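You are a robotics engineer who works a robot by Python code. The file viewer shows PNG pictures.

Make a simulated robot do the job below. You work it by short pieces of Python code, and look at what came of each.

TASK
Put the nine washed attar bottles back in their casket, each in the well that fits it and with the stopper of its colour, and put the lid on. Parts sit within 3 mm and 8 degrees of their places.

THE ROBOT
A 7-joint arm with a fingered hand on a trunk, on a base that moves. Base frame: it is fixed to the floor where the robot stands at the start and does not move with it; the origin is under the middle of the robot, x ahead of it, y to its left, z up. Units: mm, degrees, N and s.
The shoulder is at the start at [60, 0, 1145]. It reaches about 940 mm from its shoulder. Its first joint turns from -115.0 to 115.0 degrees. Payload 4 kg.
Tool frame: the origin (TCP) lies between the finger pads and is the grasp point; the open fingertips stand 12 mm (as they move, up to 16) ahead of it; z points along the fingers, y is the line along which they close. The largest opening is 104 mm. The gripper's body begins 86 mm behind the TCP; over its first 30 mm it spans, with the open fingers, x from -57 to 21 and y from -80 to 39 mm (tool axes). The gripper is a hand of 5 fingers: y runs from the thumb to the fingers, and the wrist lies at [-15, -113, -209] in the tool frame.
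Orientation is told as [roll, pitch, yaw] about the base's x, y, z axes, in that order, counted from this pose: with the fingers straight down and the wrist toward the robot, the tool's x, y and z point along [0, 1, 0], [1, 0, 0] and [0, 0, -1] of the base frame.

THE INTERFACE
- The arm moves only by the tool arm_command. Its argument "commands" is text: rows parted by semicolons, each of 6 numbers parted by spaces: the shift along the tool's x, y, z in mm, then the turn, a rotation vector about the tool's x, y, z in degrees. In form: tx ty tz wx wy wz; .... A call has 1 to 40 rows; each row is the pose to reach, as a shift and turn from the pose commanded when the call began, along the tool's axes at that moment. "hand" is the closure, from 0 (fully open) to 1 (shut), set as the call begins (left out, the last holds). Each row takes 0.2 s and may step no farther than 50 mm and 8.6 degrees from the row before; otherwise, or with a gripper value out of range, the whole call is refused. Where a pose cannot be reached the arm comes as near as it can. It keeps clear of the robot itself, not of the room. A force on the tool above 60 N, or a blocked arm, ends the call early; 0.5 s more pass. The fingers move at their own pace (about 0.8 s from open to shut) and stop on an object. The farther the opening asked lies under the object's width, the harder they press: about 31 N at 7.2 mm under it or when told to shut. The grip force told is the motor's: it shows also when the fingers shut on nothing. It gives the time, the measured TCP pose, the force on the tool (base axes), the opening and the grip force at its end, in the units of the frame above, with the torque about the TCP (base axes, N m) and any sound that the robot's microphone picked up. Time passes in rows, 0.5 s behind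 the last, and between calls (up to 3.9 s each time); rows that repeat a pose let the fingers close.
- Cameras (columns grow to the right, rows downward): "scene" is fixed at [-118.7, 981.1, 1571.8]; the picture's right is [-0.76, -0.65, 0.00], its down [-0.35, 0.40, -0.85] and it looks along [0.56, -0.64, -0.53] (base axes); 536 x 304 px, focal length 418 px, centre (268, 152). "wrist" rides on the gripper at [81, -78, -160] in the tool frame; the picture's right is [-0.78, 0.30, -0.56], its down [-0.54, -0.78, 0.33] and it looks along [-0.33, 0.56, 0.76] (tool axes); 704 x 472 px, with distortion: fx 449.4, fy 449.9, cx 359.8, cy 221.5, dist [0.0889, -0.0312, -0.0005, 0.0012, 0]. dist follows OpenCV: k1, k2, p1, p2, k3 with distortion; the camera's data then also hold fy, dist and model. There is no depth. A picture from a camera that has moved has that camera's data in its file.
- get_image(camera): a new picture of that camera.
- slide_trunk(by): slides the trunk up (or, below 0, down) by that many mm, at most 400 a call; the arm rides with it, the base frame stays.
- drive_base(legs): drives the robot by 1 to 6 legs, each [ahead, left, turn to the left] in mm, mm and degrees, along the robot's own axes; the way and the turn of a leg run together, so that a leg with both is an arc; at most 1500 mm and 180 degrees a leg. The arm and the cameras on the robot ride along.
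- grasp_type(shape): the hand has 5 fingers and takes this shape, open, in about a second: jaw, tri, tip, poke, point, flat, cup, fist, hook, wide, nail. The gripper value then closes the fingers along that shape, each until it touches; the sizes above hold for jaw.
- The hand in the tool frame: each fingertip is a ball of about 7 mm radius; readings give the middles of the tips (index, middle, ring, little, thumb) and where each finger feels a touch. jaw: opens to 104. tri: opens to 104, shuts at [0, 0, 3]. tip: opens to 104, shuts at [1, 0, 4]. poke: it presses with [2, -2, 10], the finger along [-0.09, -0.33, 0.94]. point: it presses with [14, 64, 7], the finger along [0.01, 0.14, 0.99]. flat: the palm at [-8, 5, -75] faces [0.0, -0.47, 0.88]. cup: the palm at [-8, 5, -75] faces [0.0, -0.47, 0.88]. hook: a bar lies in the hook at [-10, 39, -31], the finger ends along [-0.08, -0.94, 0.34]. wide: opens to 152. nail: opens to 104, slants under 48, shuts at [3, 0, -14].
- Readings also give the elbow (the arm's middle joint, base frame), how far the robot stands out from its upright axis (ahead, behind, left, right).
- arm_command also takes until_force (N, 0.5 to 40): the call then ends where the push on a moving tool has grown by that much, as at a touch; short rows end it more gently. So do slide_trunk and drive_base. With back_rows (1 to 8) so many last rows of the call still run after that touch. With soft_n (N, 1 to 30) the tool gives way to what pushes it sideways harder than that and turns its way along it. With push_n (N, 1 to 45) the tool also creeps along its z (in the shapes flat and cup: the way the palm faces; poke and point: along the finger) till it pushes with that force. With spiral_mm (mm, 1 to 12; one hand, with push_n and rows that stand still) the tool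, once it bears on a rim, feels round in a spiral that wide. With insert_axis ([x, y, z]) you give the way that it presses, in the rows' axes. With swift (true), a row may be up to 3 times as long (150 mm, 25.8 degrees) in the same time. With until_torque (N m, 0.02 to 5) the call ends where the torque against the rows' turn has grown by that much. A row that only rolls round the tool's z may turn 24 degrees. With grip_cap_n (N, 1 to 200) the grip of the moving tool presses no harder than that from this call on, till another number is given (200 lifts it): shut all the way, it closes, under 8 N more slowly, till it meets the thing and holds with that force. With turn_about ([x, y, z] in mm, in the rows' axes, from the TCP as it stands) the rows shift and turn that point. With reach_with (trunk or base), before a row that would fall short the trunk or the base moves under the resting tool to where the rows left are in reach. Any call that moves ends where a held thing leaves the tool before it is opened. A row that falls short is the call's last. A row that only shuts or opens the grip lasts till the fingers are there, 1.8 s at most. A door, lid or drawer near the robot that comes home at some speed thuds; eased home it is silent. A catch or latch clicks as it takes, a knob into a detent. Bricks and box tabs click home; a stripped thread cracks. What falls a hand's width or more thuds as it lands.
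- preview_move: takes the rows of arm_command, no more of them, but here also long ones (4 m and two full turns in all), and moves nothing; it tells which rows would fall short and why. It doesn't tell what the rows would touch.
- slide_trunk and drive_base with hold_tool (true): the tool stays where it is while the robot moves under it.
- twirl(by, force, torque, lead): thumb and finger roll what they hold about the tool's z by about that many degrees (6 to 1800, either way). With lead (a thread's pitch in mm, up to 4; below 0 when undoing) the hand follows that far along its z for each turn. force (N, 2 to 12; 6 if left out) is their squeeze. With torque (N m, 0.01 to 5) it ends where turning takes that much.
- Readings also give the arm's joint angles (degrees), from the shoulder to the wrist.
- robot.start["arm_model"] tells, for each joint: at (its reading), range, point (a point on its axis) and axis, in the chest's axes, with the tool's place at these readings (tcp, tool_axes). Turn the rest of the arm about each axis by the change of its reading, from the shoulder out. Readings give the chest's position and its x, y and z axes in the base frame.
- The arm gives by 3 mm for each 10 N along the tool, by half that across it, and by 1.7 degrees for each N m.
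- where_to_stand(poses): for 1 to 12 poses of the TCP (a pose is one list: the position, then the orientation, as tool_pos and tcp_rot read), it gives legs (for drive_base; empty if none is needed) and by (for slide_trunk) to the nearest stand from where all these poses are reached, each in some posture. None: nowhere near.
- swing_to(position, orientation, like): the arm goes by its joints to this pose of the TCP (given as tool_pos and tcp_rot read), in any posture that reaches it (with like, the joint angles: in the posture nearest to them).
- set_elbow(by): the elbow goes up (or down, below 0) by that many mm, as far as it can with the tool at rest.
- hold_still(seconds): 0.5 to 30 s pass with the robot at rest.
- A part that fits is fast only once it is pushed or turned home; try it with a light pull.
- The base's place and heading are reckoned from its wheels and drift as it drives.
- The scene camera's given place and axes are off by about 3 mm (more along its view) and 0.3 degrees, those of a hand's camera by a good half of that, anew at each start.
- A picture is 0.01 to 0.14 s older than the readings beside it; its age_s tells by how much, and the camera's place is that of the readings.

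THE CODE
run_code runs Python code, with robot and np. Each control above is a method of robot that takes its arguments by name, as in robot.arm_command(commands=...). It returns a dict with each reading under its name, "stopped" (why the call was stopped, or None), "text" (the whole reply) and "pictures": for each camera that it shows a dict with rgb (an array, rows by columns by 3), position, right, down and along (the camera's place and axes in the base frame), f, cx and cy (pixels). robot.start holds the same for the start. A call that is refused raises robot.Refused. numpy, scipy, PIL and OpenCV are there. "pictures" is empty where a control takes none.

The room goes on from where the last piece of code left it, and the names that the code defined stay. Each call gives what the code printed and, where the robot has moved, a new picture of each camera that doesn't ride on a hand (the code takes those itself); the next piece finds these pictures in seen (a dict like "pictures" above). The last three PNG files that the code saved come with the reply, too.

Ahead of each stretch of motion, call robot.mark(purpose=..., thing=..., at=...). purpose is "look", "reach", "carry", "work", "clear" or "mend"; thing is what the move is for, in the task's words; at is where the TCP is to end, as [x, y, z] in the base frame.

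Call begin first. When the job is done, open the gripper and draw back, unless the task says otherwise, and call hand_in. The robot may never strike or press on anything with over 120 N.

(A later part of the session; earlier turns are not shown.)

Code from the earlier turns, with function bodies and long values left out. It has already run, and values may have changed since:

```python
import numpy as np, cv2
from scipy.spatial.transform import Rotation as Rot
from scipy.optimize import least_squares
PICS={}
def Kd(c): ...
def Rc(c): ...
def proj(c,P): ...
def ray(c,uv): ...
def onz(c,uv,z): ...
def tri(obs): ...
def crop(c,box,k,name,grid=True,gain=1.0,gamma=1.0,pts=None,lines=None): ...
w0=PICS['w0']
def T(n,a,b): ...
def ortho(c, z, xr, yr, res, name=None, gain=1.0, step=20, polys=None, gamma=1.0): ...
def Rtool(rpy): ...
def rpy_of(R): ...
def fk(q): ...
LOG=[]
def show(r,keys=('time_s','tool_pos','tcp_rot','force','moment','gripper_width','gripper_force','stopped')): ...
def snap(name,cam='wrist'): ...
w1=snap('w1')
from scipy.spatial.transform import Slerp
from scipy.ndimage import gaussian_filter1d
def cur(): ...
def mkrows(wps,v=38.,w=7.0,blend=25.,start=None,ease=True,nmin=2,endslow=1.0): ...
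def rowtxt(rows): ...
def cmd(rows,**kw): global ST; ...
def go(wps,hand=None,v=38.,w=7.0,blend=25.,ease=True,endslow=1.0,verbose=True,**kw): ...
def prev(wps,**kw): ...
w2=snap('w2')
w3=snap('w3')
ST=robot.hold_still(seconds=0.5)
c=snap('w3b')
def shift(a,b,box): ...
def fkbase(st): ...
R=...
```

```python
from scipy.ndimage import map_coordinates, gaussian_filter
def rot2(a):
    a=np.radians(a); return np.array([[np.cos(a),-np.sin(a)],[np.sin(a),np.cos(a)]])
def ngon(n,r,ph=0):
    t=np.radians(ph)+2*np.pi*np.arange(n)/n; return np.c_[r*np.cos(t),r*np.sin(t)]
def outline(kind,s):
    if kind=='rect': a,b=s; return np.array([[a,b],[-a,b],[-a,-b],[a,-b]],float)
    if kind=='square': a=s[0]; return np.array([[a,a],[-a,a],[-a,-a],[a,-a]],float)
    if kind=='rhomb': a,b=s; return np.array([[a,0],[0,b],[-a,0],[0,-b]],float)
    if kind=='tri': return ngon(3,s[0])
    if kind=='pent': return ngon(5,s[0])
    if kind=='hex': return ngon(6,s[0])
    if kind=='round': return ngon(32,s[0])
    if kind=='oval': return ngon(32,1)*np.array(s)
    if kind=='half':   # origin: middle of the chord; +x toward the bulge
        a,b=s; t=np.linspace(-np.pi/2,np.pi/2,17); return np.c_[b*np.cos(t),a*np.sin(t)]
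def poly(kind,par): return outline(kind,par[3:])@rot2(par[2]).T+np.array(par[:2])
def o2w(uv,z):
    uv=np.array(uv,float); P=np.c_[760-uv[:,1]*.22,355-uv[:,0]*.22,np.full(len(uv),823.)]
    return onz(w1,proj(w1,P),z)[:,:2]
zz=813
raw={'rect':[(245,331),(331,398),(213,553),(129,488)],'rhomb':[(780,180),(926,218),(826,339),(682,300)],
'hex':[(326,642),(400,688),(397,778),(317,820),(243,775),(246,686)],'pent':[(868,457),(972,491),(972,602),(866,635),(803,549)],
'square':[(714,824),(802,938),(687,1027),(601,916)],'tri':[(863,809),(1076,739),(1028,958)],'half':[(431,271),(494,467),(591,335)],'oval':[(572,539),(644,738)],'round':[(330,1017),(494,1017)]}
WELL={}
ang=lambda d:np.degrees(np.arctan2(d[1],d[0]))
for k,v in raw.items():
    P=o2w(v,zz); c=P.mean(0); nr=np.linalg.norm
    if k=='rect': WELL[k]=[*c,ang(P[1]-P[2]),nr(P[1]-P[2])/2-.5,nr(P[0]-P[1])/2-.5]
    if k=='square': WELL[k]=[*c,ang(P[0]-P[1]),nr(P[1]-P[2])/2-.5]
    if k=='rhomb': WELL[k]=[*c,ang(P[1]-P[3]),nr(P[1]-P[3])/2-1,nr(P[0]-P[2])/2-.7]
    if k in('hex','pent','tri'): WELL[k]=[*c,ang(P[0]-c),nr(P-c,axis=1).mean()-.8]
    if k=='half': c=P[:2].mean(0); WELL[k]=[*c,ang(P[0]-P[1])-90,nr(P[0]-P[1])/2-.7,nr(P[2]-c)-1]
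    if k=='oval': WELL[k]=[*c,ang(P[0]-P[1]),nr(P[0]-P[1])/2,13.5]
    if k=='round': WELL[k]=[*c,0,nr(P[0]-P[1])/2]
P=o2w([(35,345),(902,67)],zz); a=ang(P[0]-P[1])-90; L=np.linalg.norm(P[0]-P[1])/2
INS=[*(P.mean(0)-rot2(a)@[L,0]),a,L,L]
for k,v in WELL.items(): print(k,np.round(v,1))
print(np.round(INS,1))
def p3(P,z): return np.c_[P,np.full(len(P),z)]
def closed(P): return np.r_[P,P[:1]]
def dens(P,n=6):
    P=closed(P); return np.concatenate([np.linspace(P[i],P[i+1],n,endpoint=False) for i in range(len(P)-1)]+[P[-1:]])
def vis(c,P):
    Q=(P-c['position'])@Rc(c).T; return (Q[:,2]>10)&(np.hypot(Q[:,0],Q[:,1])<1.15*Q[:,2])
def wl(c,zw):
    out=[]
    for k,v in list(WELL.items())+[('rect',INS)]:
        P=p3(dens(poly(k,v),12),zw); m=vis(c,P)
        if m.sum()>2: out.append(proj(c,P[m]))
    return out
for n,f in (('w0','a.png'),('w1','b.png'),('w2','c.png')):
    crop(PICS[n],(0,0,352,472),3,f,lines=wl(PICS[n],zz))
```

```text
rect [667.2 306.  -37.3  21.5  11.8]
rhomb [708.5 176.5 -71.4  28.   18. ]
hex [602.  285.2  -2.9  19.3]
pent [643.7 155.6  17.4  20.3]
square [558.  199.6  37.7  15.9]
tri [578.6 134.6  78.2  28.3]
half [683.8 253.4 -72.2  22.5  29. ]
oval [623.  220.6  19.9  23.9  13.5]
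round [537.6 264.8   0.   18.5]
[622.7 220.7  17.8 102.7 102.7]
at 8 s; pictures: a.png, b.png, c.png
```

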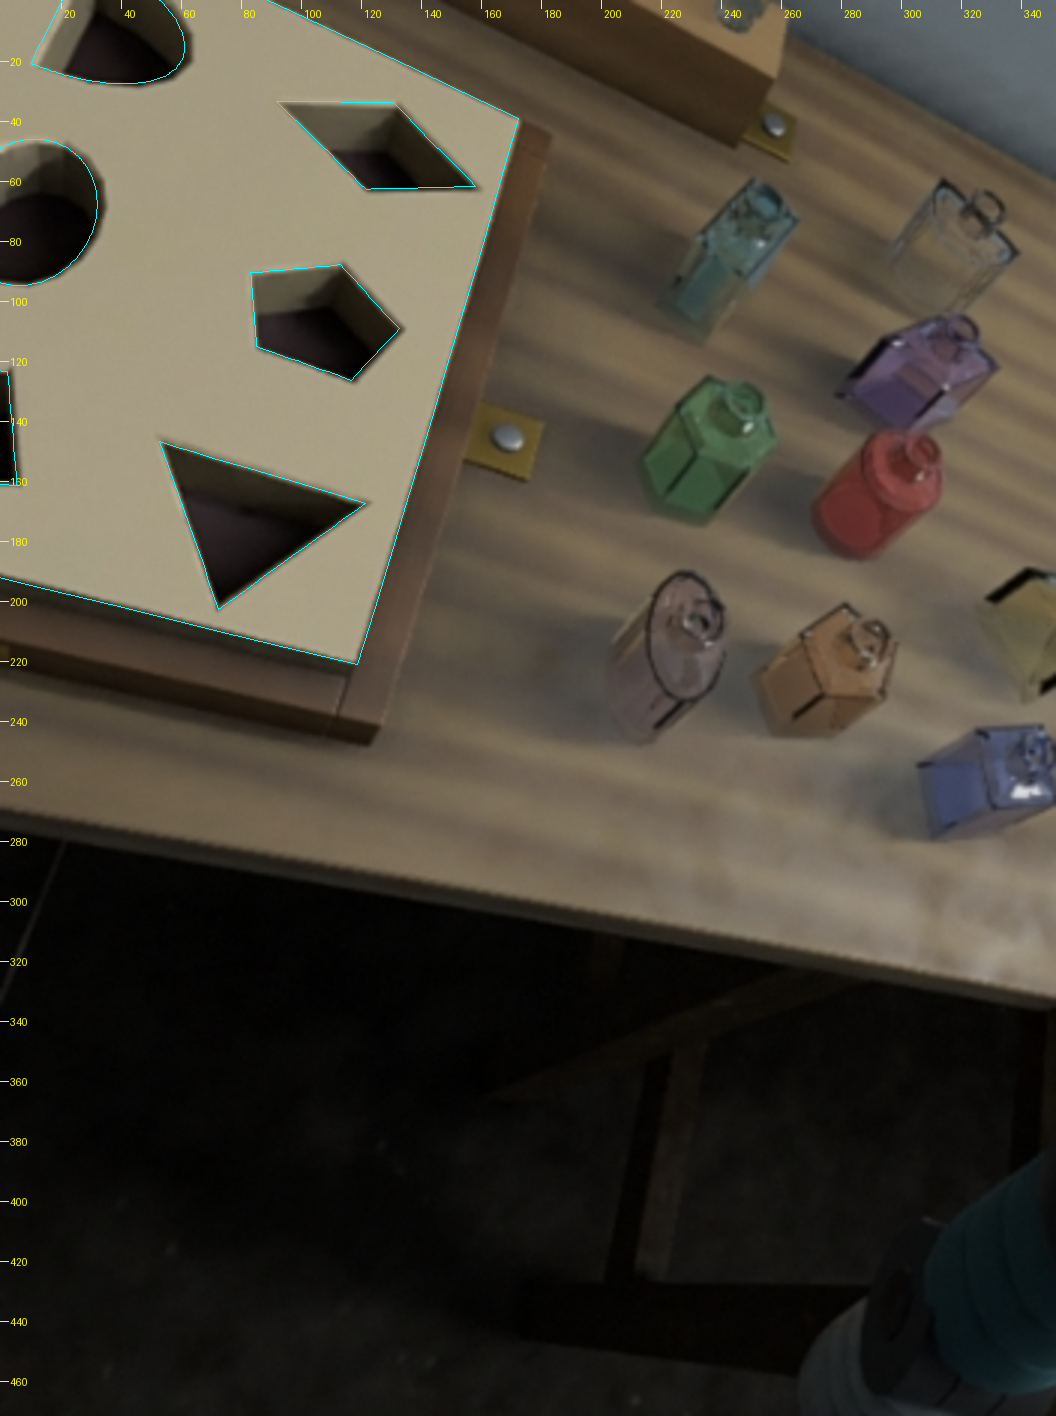

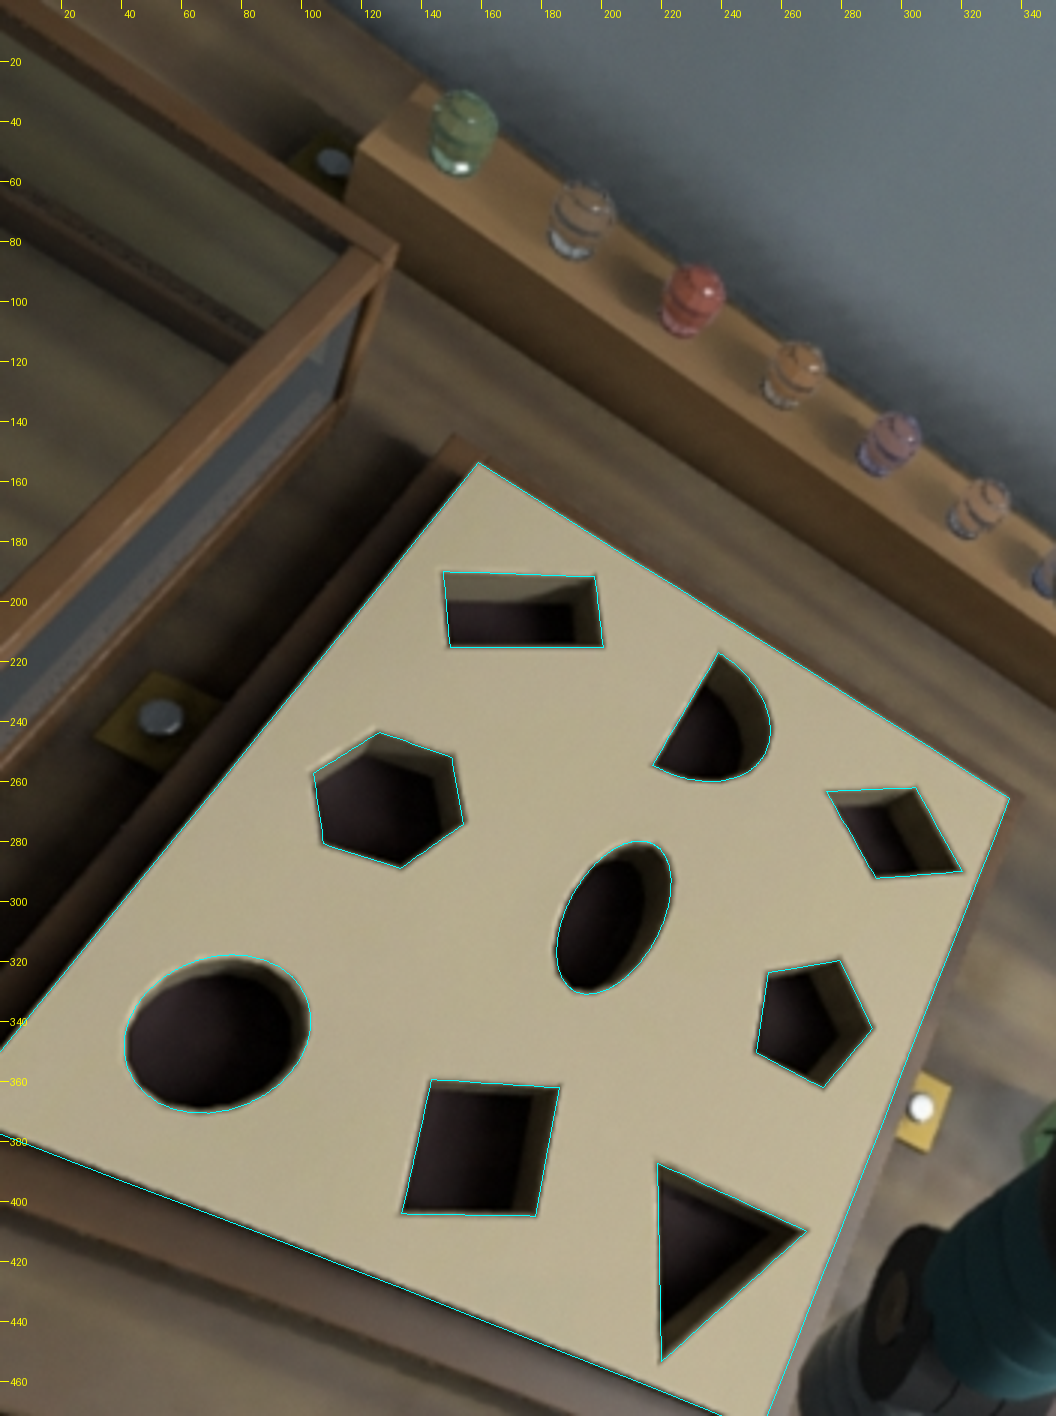

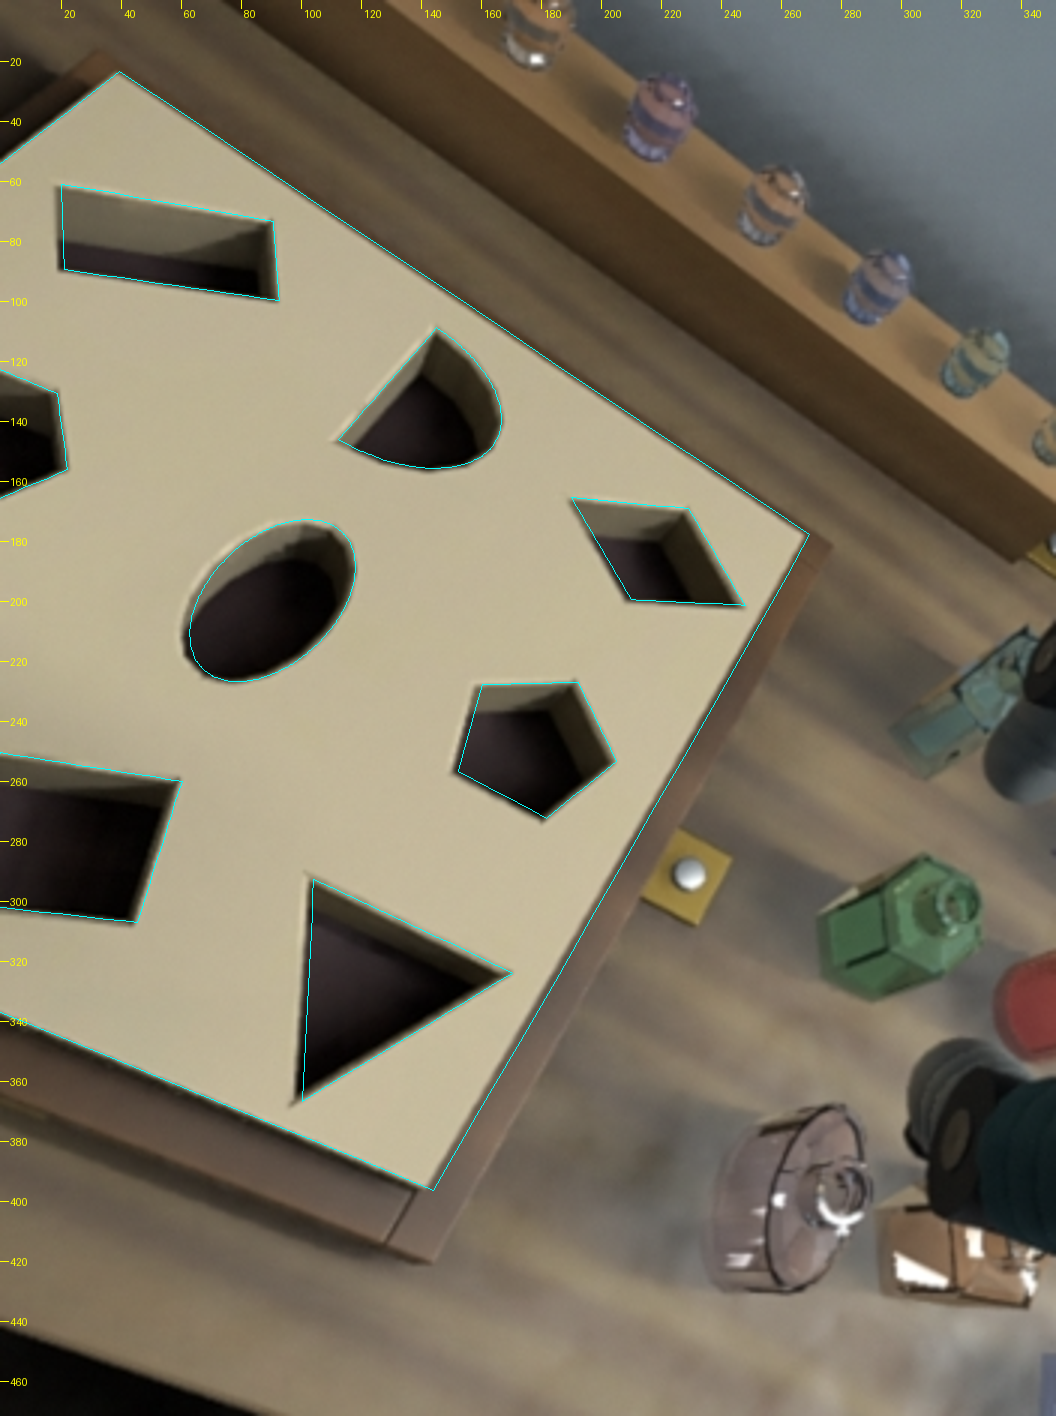

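```python
KIND={'blue':'square','orange':'pent','yellow':'tri','teal':'rect','green':'hex','purple':'rhomb','clear':'half','red':'round','pink':'oval'}
PK={('w3','blue'):([(254,321.3),(294.3,327.3),(290.3,372.3),(248.5,367)],[(231,331.5),(224.3,374),(260,378)]),
('w3','orange'):([(205,240.5),(226.7,267.8),(207.5,295.5),(172.5,284.5),(171,250)],[(156,268),(154.7,300),(189,308.3)]),
('w3','yellow'):([(312,246.5),(356.5,268.5),(327.5,303)],[(287.5,261.5),(299.3,315)]),
('w3','teal'):([(193.5,62.7),(213,84),(252,70.8)],[(179,95.5),(196,117),(235,100)]),
('w3','green'):([(174,119.3),(149.3,127),(151.5,152),(176.7,166),(201,158.5),(199.5,135)],[(138,180),(162,192.5),(185,183.5)]),
('w3','purple'):([(274,128),(298,158),(328.3,156.3)],[(253.5,153.5),(307,177)]),
('w3','clear'):([(327.5,75),(353.8,113.3)],[]),
('w0','blue'):([(325,242),(347.3,241),(353,266.8),(330,268.5)],[(305,254.5),(310,280)]),
('w0','orange'):([(281.5,200.5),(299,213.7),(294.7,232),(274,231),(266,211)],[(250,225),(256.5,245),(277,245)]),
('w0','teal'):([(251,58.3),(266,72.8),(247,91.5),(231.5,78)],[(218,100.5),(234,114.5)]),
('w0','green'):([(235.7,124.7),(224.7,135.5),(232,151),(249.5,155.5),(259,145)],[(212.3,153.5),(218,170),(234.5,175)]),
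('w0','purple'):([(295.5,111.5),(314.5,129),(332.7,122)],[(277.5,131)]),
('w0','clear'):([(313.7,58.7),(339.3,83.8)],[]),
('w0','yellow'):([(342,188.7),(362.5,220)],[(324.5,202),(342.5,234.5)])}
for b in ['blue','orange','teal','green','purple','clear']:
    for i in range(2):
        if i<len(PK[('w3',b)][0]): pass
for a,b in [((254,321.3),(325,242)),((290.3,372.3),(353,266.8)),((231,331.5),(305,254.5)),((224.3,374),(310,280)),((327.5,75),(313.7,58.7)),((353.8,113.3),(339.3,83.8)),((282,343),(346.5,250.5)),((270,178.5),(307,149.5)),((180.5,131.8),(248,133)),((341,88.5),(328,68.7)),((311,133.5),(320.5,109)),((162,192.5),(218,170))]:
    P,e=tri([(w3,np.array(a)),(w0,np.array(b))]); print(P.round(1),e)
crop(w3,(0,0,150,170),7,'a.png',gain=1.2)
crop(w3,(50,190,150,300),9,'b.png',gain=1.4)
crop(w2,(220,120,380,440),4,'c.png',gain=1.2)
```

```text
[633.6 -75.2 835.9] [array([ 0. , -0.8]), array([0.1, 0.5])]
[ 628.9 -116.2  832.9] [array([-0.1, -0.5]), array([0.1, 0.3])]
[634.9 -76.2 788.7] [array([ 0. , -0.2]), array([0. , 0.1])]
[611.9 -93.5 788.2] [array([0., 0.]), array([-0., -0.])]
[845.3  28.1 829.2] [array([ 0.9, -1. ]), array([-0.5,  0.9])]
[838.2 -13.1 830.7] [array([ 0.8, -0.9]), array([-0.5,  0.8])]
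[631.8 -95.6 848.3] [array([-0. , -0.3]), array([0.1, 0.2])]
[709.2 -12.1 847.2] [array([ 0.6, -1.3]), array([-0.2,  1. ])]
[682.4  45.9 846.6] [array([ 0.9, -1.8]), array([-0.2,  1.3])]
[832.    9.6 843.1] [array([ 0.9, -0.9]), array([-0.5,  0.8])]
[769.2  -4.8 845.4] [array([ 1.1, -1.6]), array([-0.5,  1.3])]
[701.4  44.7 724.5] [array([ 1.1, -3.7]), array([0. , 2.8])]
at 8 s; pictures: a.png, b.png, c.png
```

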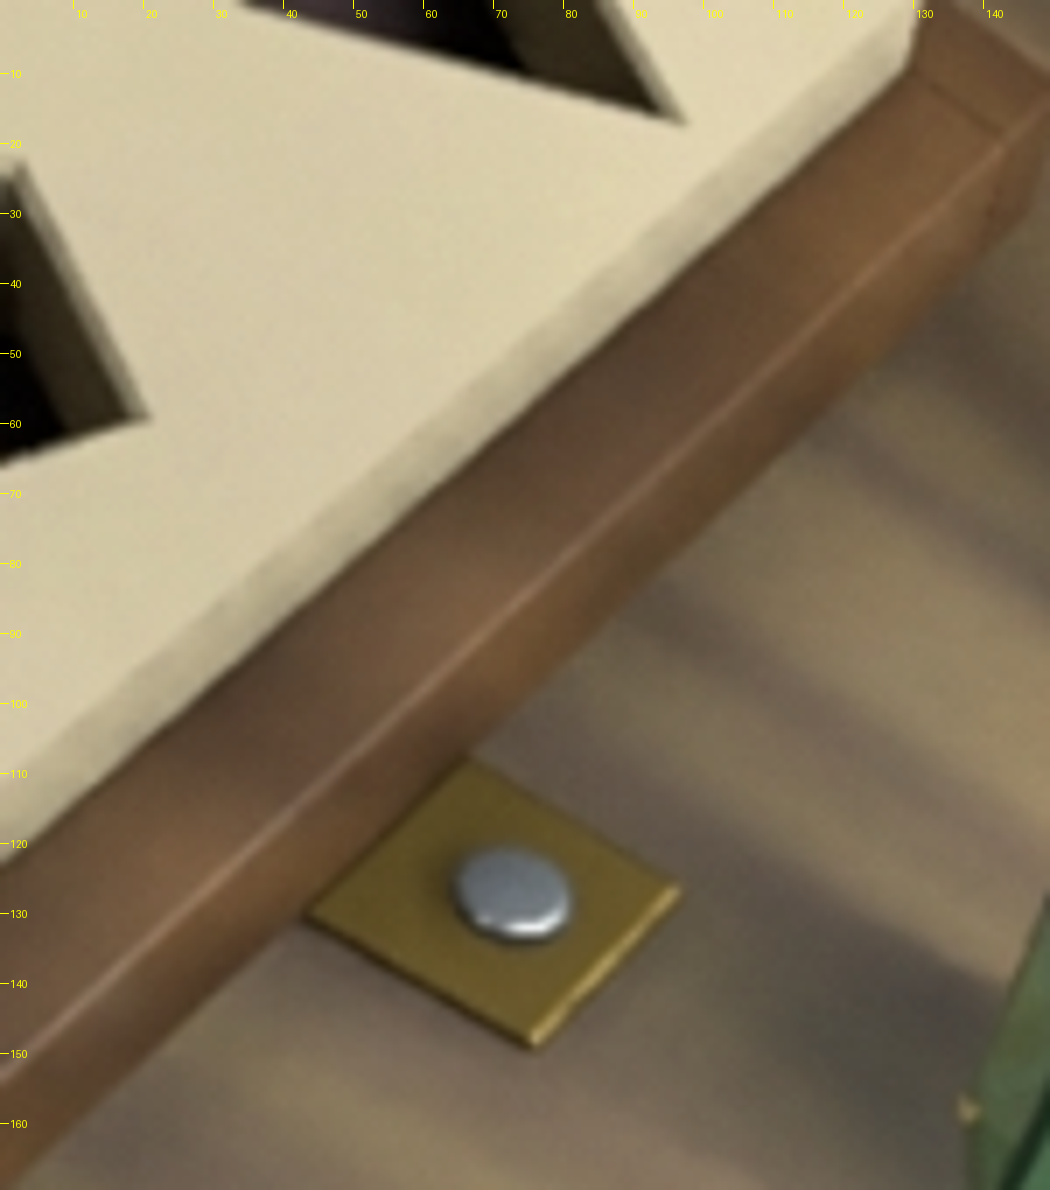

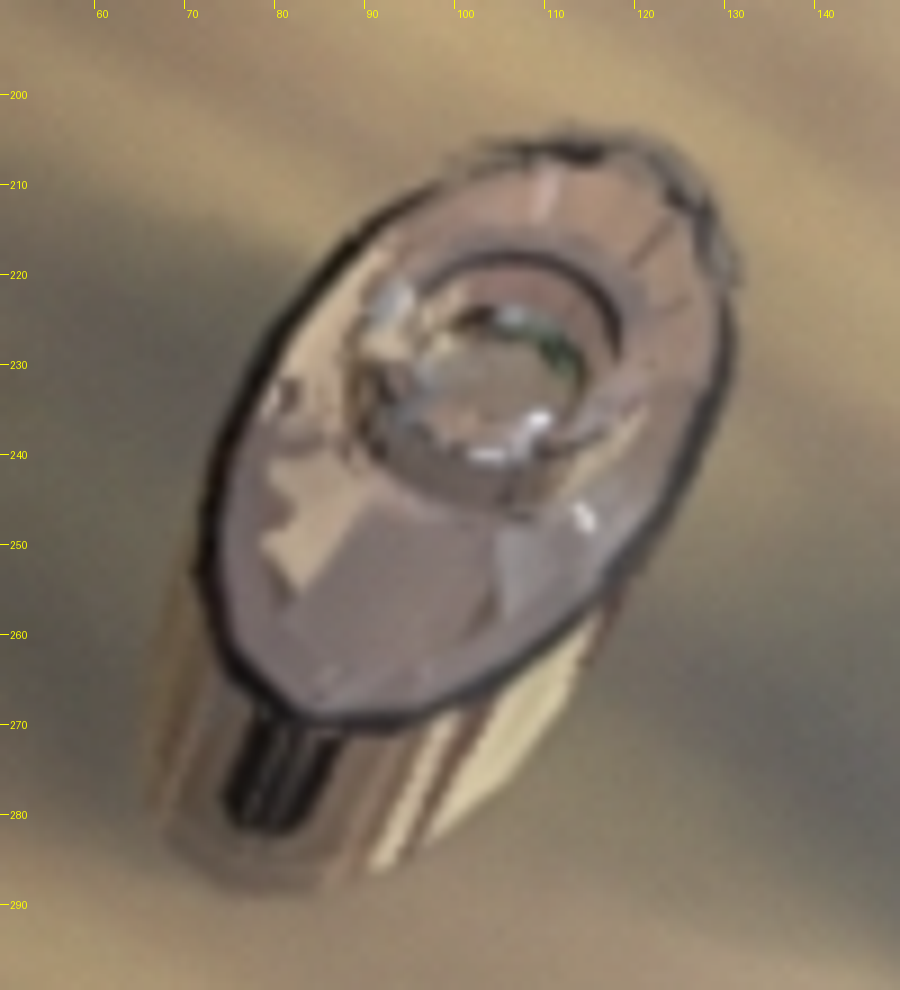

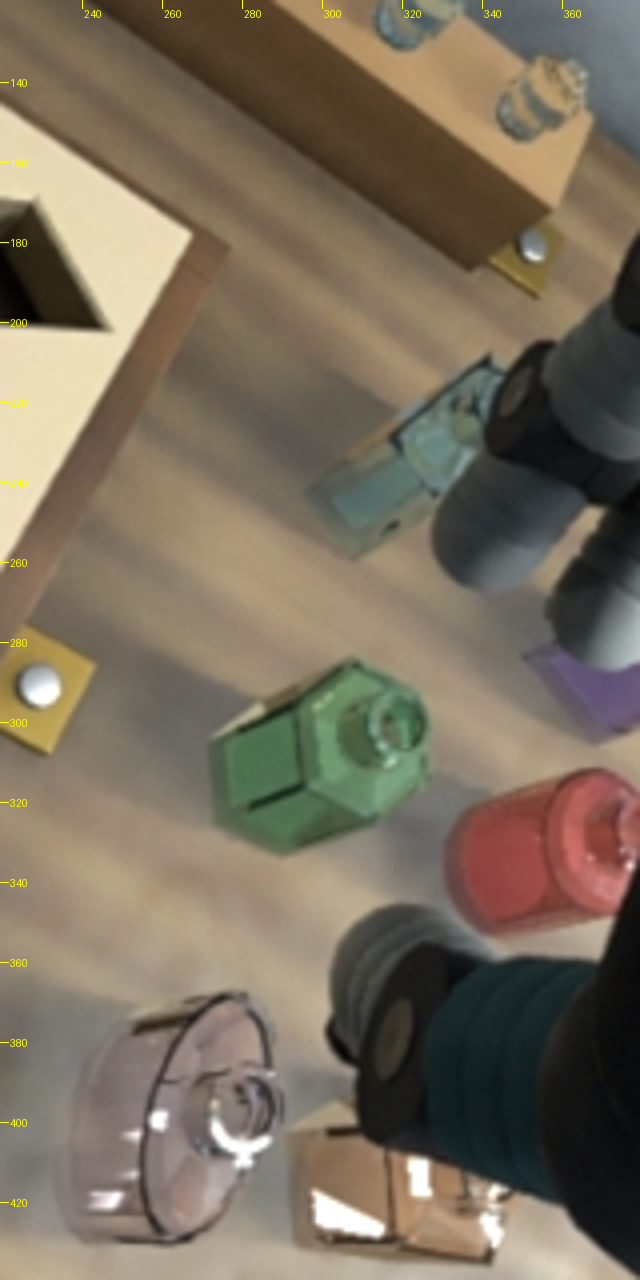

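```python
def camwith(c,mount=np.zeros(6),d=np.zeros(6)):
    # mount: in camera axes (t mm, r deg); d: per-picture (t base mm, r camera deg)
    R=Rc(c); o={k:c[k] for k in ('rgb','f','fy','cx','cy','dist') if k in c}
    o['position']=np.array(c['position'])+R.T@mount[:3]+d[:3]
    Rn=Rot.from_rotvec(np.radians(mount[3:]+d[3:])).as_matrix()@R
    o['right'],o['down'],o['along']=Rn; return o
def gray(c,sig=0.6):
    if '_g' not in c: c['_g']=gaussian_filter(c['rgb'].astype(float).mean(2),sig)
    return c['_g']
def samples(kind,n_per_mm=0.5,par=None,margin=2.0):
    P=poly(kind,par); n=len(P); out=[]
    for i in range(n):
        L=np.linalg.norm(P[(i+1)%n]-P[i])
        if L<7: out.append((i,.5)); continue
        m=max(2,int((L-2*margin)*n_per_mm)) if L<100 else 40
        for s in np.linspace(margin/L,1-margin/L,m): out.append((i,s))
    return np.array(out)
def sample_pts(P,S):
    i=S[:,0].astype(int); s=S[:,1:2]; return P[i]*(1-s)+P[(i+1)%len(P)]*s
def edge_meas(g,uv,nrm,r=3.,pol=1,thr=8.):
    # pol=+1: brighter toward +normal
    t=np.arange(-r-1,r+1.01,.25); tan=np.c_[-nrm[:,1],nrm[:,0]]
    prof=0
    for o in (-1,0,1):
        X=uv[:,None,:]+t[None,:,None]*nrm[:,None,:]+o*tan[:,None,:]
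        prof=prof+map_coordinates(g,[X[...,1],X[...,0]],order=3,mode='nearest',prefilter=False)/3
    D=(prof[:,4:]-prof[:,:-4]); tt=t[2:-2]
    D=D*pol if pol else np.abs(D)
    j=np.argmax(D[:,1:-1],1)+1; ii=np.arange(len(uv))
    a,b,c=D[ii,j-1],D[ii,j],D[ii,j+1]
    off=tt[j]+.25*np.clip(.5*(a-c)/np.minimum(a-2*b+c,-1e-6),-1,1)
    ok=(b>thr)&(np.abs(off)<r)&(uv[:,0]>3)&(uv[:,0]<g.shape[1]-4)&(uv[:,1]>3)&(uv[:,1]<g.shape[0]-4)
    return uv+off[:,None]*nrm,ok,b,prof
def casket_edges(c,craw,wells,ins,zw,r=3.,skip=(),mask=None):
    g=gray(craw); out=[]; rgb=craw['rgb'].astype(float)
    for k,par in list(wells.items())+[('ins',ins)]:
        if k in skip: continue
        kind='rect' if k=='ins' else k; z=zw+(1.0 if k=='ins' else 0)
        P=poly(kind,par); S=samples(kind,par=par); Q=p3(sample_pts(P,S),z)
        i=S[:,0].astype(int); tn=P[(i+1)%len(P)]-P[i]; tn/=np.linalg.norm(tn,axis=1,keepdims=True)
        outw=np.c_[tn[:,1],-tn[:,0]]
        m=vis(c,Q)
        if k=='ins': # only where the edge hides its side wall, or the wall is dark
            facing=((c['position'][:2]-Q[:,:2])*outw).sum(1)>0
            m&=~(facing&(i==2))
        if m.sum()==0: continue
        S,Q,tn,outw=S[m],Q[m],tn[m],outw[m]
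        uv=proj(c,Q); tv=proj(c,Q+p3(tn,0)*.5)-uv; tv/=np.linalg.norm(tv,axis=1,keepdims=True)
        nv=np.c_[tv[:,1],-tv[:,0]]; sg=np.sign(((proj(c,Q+p3(outw,0)*.5)-uv)*nv).sum(1)); nv*=sg[:,None]
        if k=='ins': nv=-nv
        e,ok,b,prof=edge_meas(g,uv,nv,r,1,12)
        # the bright side has to be cream
        X=e+3.0*nv; col=np.stack([map_coordinates(rgb[...,j],[X[:,1],X[:,0]],order=1,mode='nearest') for j in range(3)],1)
        ok&=(col[:,1]>120)&(col[:,1]/col[:,0].clip(1)>.9)&(col[:,1]/col[:,0].clip(1)<1.0)&(col[:,2]/col[:,0].clip(1)<.87)&(col[:,2]/col[:,0].clip(1)>.7)
        if mask is not None: ok&=mask(e,Q)
        if ok.sum(): out.append((k,S[ok],e[ok],nv[ok]))
    return out
class Par:
    def __init__(s): s.v={}
    def pack(s,keys): s.keys=list(keys); return np.concatenate([np.atleast_1d(s.v[k]).astype(float) for k in s.keys])
    def un(s,x):
        o=dict(s.v); i=0
        for k in s.keys: n=np.size(s.v[k]); o[k]=x[i:i+n]; i+=n
        return o
G=Par()
for k,v in WELL.items(): G.v['W'+k]=np.array(v)
G.v['Wins']=np.array(INS); G.v['zw']=np.array([812.5]); G.v['mount']=np.zeros(6); G.v['zb']=np.array([788.,833.,847.])
# bottles' first guesses
G.v['Bblue']=np.array([631.5,-95.7,37,14.5]); 
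for b in ['orange','yellow','teal','green','purple','clear']:
    P=onz(w3,PK[('w3',b)][0],833)[:,:2]; k=KIND[b]; nr=np.linalg.norm
    if k in('pent','tri','hex'): c=P.mean(0); G.v['B'+b]=np.array([*c,ang(P[0]-c),nr(P-c,axis=1).mean()])
    if k=='rect': c=(P[0]+P[2])/2; G.v['B'+b]=np.array([*c,ang(P[2]-P[1]),nr(P[2]-P[1])/2,nr(P[0]-P[1])/2])
    if k=='rhomb': c=(P[0]+P[2])/2; G.v['B'+b]=np.array([*c,ang(P[2]-P[0]),nr(P[2]-P[0])/2,nr(P[1]-c)])
    if k=='half': c=P.mean(0); G.v['B'+b]=np.array([*c,ang(P[0]-P[1])+90,nr(P[0]-P[1])/2,26.])
    print(b,G.v['B'+b].round(1))
PK[('w2','green')]=([(307.5,283.5),(294.5,295),(296.5,316),(313.5,326),(328,313.5)],[(271.5,325.5),(290,333.5)])
PK[('w2','teal')]=([(342,207.5)],[(296,242),(308.5,259.5)])
PTS={'scr1':{'w0':(168.8,145.5),'w1':(306.6,368.6),'w2':(229.5,290.7),'w3':(72.6,127)},
'tab1a':{'w0':(180.7,140.3),'w2':(243.4,285.7),'w3':(96.3,126)},
'tab1b':{'w0':(175.7,159),'w2':(232,307.8),'w3':(75.5,148)},
'scr2':{'w2':(352.7,180.3),'w3':(265.5,43.3)},
'tab2b':{'w2':(354,193),'w3':(267.5,58.7)},
'rackb':{'w2':(337.5,186.7),'w3':(245,47.5)},
'rackt':{'w1':(409,249.5),'w2':(357.5,171.5)},
'nblue':{'w3':(282,343),'w0':(346.5,250.5)},'nred':{'w3':(270,178.5),'w0':(307,149.5)},'ngreen':{'w3':(180.5,131.8),'w0':(248,133),'w2':(319.5,300.5)},
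'nclear':{'w3':(341,88.5),'w0':(328,68.7)},'npurple':{'w3':(311,133.5),'w0':(320.5,109)},'nteal':{'w3':(229,54),'w0':(254,66.5)},'norange':{'w3':(204,262.5),'w0':(290.5,211.5)},'npink':{'w3':(106.3,228.8),'w0':(234,205.7),'w2':(281,397)}}
for k,o in PTS.items(): G.v['P'+k]=tri([(PICS[n],np.array(u)) for n,u in o.items()])[0]
BAP=['w0','w1','w2','w3']
for n in BAP: G.v['d'+n]=np.zeros(6)
SKIP={}
def cam(n,V=None):
    V=G.v if V is None else V
    return camwith(PICS[n],V['mount'],V.get('d'+n,np.zeros(6)))
def wells(V=None):
    V=G.v if V is None else V
    return {k:V['W'+k] for k in WELL}
def BA(st=0.7,sr=0.08,iters=2,r=3.):
    for it in range(iters):
        E={n:casket_edges(cam(n),PICS[n],wells(),G.v['Wins'],G.v['zw'][0],r=r,skip=SKIP.get(n,())) for n in BAP}
        A=[]
        for (n,b),(tp,bt) in PK.items():
            if n not in BAP: continue
            for lev,pp in ((1,tp),(0,bt)):
                if not pp: continue
                U=proj(cam(n),p3(poly(KIND[b],G.v['B'+b]),G.v['zb'][lev]))
                if KIND[b]=='half': U[1:-1]=1e5
                A.append((n,b,lev,[np.argmin(np.linalg.norm(U-q,axis=1)) for q in pp],np.array(pp)))
        keys=[k for k in G.v if k[0]!='d' or k[1:] in BAP]
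        x0=G.pack(keys); V0=G.un(x0.copy())
        def f(x,det=False):
            V=G.un(x); C={n:cam(n,V) for n in BAP}; R=[]; D={}
            PL={k:poly('rect' if k=='ins' else k,V['W'+k]) for k in list(WELL)+['ins']}
            for n in BAP:
                if not E[n]: continue
                Q=np.concatenate([p3(sample_pts(PL[k],S),V['zw'][0]+(1. if k=='ins' else 0)) for k,S,e,nv in E[n]])
                e=np.concatenate([a[2] for a in E[n]]); nv=np.concatenate([a[3] for a in E[n]])
                rr=((proj(C[n],Q)-e)*nv).sum(1); R.append(rr/.6); D[n]=rr
            for n,b,lev,idx,pp in A:
                rr=(proj(C[n],p3(poly(KIND[b],V['B'+b])[idx],V['zb'][lev]))-pp).ravel(); R.append(rr/.6); D.setdefault('bot',[]).extend(rr)
            for k,o in PTS.items():
                for n,u in o.items():
                    if n in BAP: rr=proj(C[n],V['P'+k])[0]-u; R.append(rr/.5); D.setdefault('pts',[]).extend(rr)
            for n in BAP:
                s=np.array([st,st,st,sr,sr,sr]) if n!='w0' else np.array([3,3,st,.2,.2,.2]); R.append(V['d'+n]/s)
            R.append(V['mount']/np.array([1.2,1.2,1.8,.15,.15,.15]))
            R.append((x-x0)*1e-2)
            return D if det else np.concatenate(R)
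        s=least_squares(f,x0,loss='soft_l1',max_nfev=25,x_scale='jac'); G.v.update(G.un(s.x))
    D=f(s.x,True); print({k:(len(v),round(float(np.std(v)),2)) for k,v in D.items()})
import time; t0=time.time(); BA(); print(time.time()-t0)
for k,v in G.v.items(): print(k,np.round(v,2))
```

```text
orange [632.3 -26.5  31.8  18.4]
yellow [703.4 -94.4  85.8  23.8]
teal [754.9  73.6  -7.6  18.9   9.6]
green [680.7  44.3  50.8  17.7]
purple [764.6  -5.5 -61.2  24.9  15.5]
clear [836.7   6.9 172.6  20.4  26. ]
{'w0': (294, 0.18), 'w1': (573, 0.23), 'w2': (449, 0.2), 'w3': (31, 0.82), 'bot': (180, 0.7), 'pts': (72, 0.28)}
22.32392954826355
Wrect [668.26 307.24 -37.48  22.07  11.72]
Wrhomb [708.73 177.14 -72.1   28.56  17.89]
Whex [603.1  286.73  -2.72  19.92]
Wpent [643.72 156.52  17.64  20.79]
Wsquare [558.37 200.92  37.31  16.  ]
Wtri [578.27 135.98  77.37  28.28]
Whalf [684.96 254.08 -72.68  22.62  29.24]
Woval [623.37 221.63  16.35  23.6   13.9 ]
Wround [537.8  266.23   3.09  18.04]
Wins [623.09 222.29  17.42 102.63 102.57]
zw [811.67]
mount [ 0.06  0.01  0.06 -0.05 -0.03 -0.25]
zb [779.8  824.38 847.  ]
Bblue [636.31 -97.74  35.85  14.67]
Borange [637.48 -25.91  30.3   19.05]
Byellow [711.6  -96.88  87.17  25.69]
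Bteal [765.43  77.51  -5.49  20.37  10.7 ]
Bgreen [687.85  47.12  49.84  18.32]
Bpurple [774.63  -4.55 -61.19  25.68  16.06]
Bclear [849.27   8.16 172.21  21.15  26.  ]
Pscr1 [661.06 101.52 783.22]
Ptab1a [674.42  95.89 781.75]
Ptab1b [652.95  89.07 781.2 ]
Pscr2 [858.96  94.41 782.87]
Ptab2b [851.4   82.36 778.74]
Prackb [838.49 101.07 778.62]
Prackt [840.39 100.68 819.38]
Pnblue [637.44 -98.16 837.78]
Pnred [715.13 -11.8  840.24]
Pngreen [687.01  47.48 840.95]
Pnclear [839.03  10.25 838.06]
Pnpurple [775.95  -4.36 838.96]
Pnteal [763.59  78.12 840.75]
Pnorange [636.15 -26.42 841.15]
Pnpink [611.01  22.74 838.4 ]
dw0 [-1.27 -0.77 -0.58 -0.13  0.22  0.13]
dw1 [-0.27  0.13  0.07  0.05  0.03 -0.12]
dw2 [-0.15 -0.07 -0.02  0.01 -0.02 -0.01]
dw3 [ 0.61 -0.02  0.49 -0.06 -0.05  0.02]
at 8 s; pictures: none, as the robot has not moved
```

```python
for (n,b),(tp,bt) in PK.items():
    s=''
    for lev,pp in ((1,tp),(0,bt)):
        U=proj(cam(n),p3(poly(KIND[b],G.v['B'+b]),G.v['zb'][lev]))
        for q in pp:
            j=np.argmin(np.linalg.norm(U-q,axis=1)); s+=' %d:%s'%(lev,(U[j]-q).round(1))
    print(n,b,s)
for k,o in PTS.items():
    print(k,{n:(proj(cam(n),G.v['P'+k])[0]-u).round(1).tolist() for n,u in o.items()}, tri([(PICS[n],np.array(u)) for n,u in o.items() if n!='w0'])[0].round(1) if len([n for n in o if n!='w0'])>1 else '')
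```

```text
w3 blue  1:[ 0.3 -0. ] 1:[-0.2  0.3] 1:[-0.8 -0.2] 1:[-0.9  0.8] 0:[0.2 0.2] 0:[-0.2 -0.1] 0:[ 3.  -0.6]
w3 orange  1:[0.6 0.3] 1:[ 0.  -0.5] 1:[ 0.  -0.7] 1:[-0.9  0.4] 1:[ 0.2 -0. ] 0:[-0.5  0.3] 0:[ 0.7 -0. ] 0:[-0.7  0. ]
w3 yellow  1:[0.5 0.4] 1:[ 3.  -1.2] 1:[-0.5  0.4] 0:[-0.1  0.8] 0:[ 0.5 -0.7]
w3 teal  1:[ 0.8 -0.6] 1:[-0.2  2.1] 1:[ 0.  -0.1] 0:[ 0.4 -0.8] 0:[ 0.3 -0.8] 0:[-1.6  0.2]
w3 green  1:[0.5 0.2] 1:[0.5 0.2] 1:[-0.5 -0.1] 1:[0.8 1.2] 1:[-0.1 -0.5] 1:[-0.5 -0.2] 0:[ 0.2 -0.8] 0:[ 0.4 -0. ] 0:[-0.9 -0.3]
w3 purple  1:[0.2 0.2] 1:[0.3 0.1] 1:[ 0.  -0.1] 0:[-0.1 -0.4] 0:[-2.6  0.4]
w3 clear  1:[-0.1  0.1] 1:[-0.1  0.1]
w0 blue  1:[-0.2  0.1] 1:[ 0.2 -0.2] 1:[ 0.2 -0. ] 1:[0.2 0.5] 0:[ 0.3 -0.6] 0:[ 0.1 -0.7]
w0 orange  1:[ 0.4 -0.4] 1:[-0.1 -0.2] 1:[0.1 0.5] 1:[0.3 0.2] 1:[ 0.1 -0.5] 0:[-0.4  0.3] 0:[ 0.5 -0.4] 0:[-0.4  0.4]
w0 teal  1:[-0.2  0.1] 1:[ 0.6 -0.5] 1:[1.  1.1] 1:[-0.4  0.3] 0:[-0.1  0.7] 0:[-0.2 -0.3]
w0 green  1:[ 0.  -0.2] 1:[ 0.  -1.1] 1:[-0.2 -0. ] 1:[0.  1.3] 1:[0.7 1.6] 0:[-1.2  0.9] 0:[-0.4 -0.1] 0:[-0.1 -0. ]
w0 purple  1:[-1.5  0.1] 1:[ 0.7 -0.1] 1:[ 0.2 -0.3] 0:[ 0.2 -0.1]
w0 clear  1:[ 0.2 -0.1] 1:[ 0.1 -0.2]
w0 yellow  1:[ 0.4 -0.7] 1:[-1.   1.9] 0:[-1.3  0.3] 0:[-1.4 -0.4]
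w2 green  1:[0.5 0.2] 1:[-1.5  0. ] 1:[-0.9  0.6] 1:[-0.  -0.3] 1:[-0.2 -0.1] 0:[ 2.2 -0.2] 0:[0.6 0.1]
w2 teal  1:[ 0.5 -0.1] 0:[-0.7  0.6] 0:[-0.3 -0.3]
scr1 {'w0': [0.0, -0.4], 'w1': [-0.0, -0.0], 'w2': [-0.0, 0.1], 'w3': [-0.0, 0.1]} [660.3 100.8 783.5]
tab1a {'w0': [-0.1, -0.0], 'w2': [0.3, -0.2], 'w3': [-0.2, 0.2]} [673.4  95.5 780.4]
tab1b {'w0': [-0.0, -0.1], 'w2': [0.0, 0.0], 'w3': [-0.0, 0.0]} [651.9  88.5 780.2]
scr2 {'w2': [-0.1, 0.1], 'w3': [0.1, -0.1]} [858.9  94.6 780.5]
tab2b {'w2': [-0.0, 0.0], 'w3': [0.0, -0.0]} [851.4  82.5 776.4]
rackb {'w2': [-0.2, 0.1], 'w3': [0.1, -0.1]} [838.3 101.2 776.4]
rackt {'w1': [-0.8, 0.3], 'w2': [0.6, -0.3]} [839.3 101.1 820.7]
nblue {'w3': [0.0, 0.1], 'w0': [-0.1, -0.2]} 
nred {'w3': [0.0, -0.0], 'w0': [-0.0, 0.0]} 
ngreen {'w3': [0.4, -0.3], 'w0': [-0.1, 0.1], 'w2': [-0.4, 0.4]} [686.4  47.2 839.8]
nclear {'w3': [-0.2, 0.2], 'w0': [0.2, -0.3]} 
npurple {'w3': [0.2, -0.2], 'w0': [-0.2, 0.4]} 
nteal {'w3': [0.1, -0.2], 'w0': [-0.1, 0.3]} 
norange {'w3': [0.0, -0.4], 'w0': [0.1, 1.5]} 
npink {'w3': [0.2, -0.4], 'w0': [0.2, 0.2], 'w2': [-0.5, 0.2]} [610.1  22.1 838.3]
at 8 s; pictures: none, as the robot has not moved
```

```python
CT=np.array([81,-78,-160.]); RCT=np.mean([Rc(PICS[n])@Rtool(PICS[n]['tcp_rot']) for n in ['w1','w2','w3','w3b']],0)
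U,S,Vt=np.linalg.svd(RCT); RCT=U@Vt
def toolcam(c,ct=None):
    o={k:c[k] for k in ('rgb','f','fy','cx','cy','dist')}; o['position']=CT if ct is None else ct; o['right'],o['down'],o['along']=RCT; return o
def ball(c,P,r,n=40):
    d=np.array(P)-c['position']; L=np.linalg.norm(d); d/=L; a=np.cross(d,[0.3,0.5,0.1]); a/=np.linalg.norm(a); b=np.cross(d,a)
    t=np.linspace(0,2*np.pi,n); rr=r*L/np.sqrt(L*L-r*r)
    return proj(c,P+rr*(np.outer(np.cos(t),a)+np.outer(np.sin(t),b)))
for n,f,box in (('w3','a.png',(280,220,410,410)),('w2','b.png',(280,220,410,410)),('w1','c.png',(330,150,440,250))):
    c=PICS[n]; tc=toolcam(c); ft=np.array(c['st']['fingertips'])
    crop(c,box,7,f,gain=1.6,lines=[ball(tc,ft[i],7) for i in (0,1,4)])
c=cam('w2'); 
for top,fl in [((191,227.3),(182.5,236.5))]:
    P=onz(c,top,811.7)[0]
    for z in (785,788,791,794,797): print(z,proj(c,[P[0],P[1],z]).round(1))
```

```text
785 [[182.3 237.4]]
788 [[183.3 236.3]]
791 [[184.2 235.2]]
794 [[185.2 234.1]]
797 [[186.1 233. ]]
at 8 s; pictures: a.png, b.png, c.png
```

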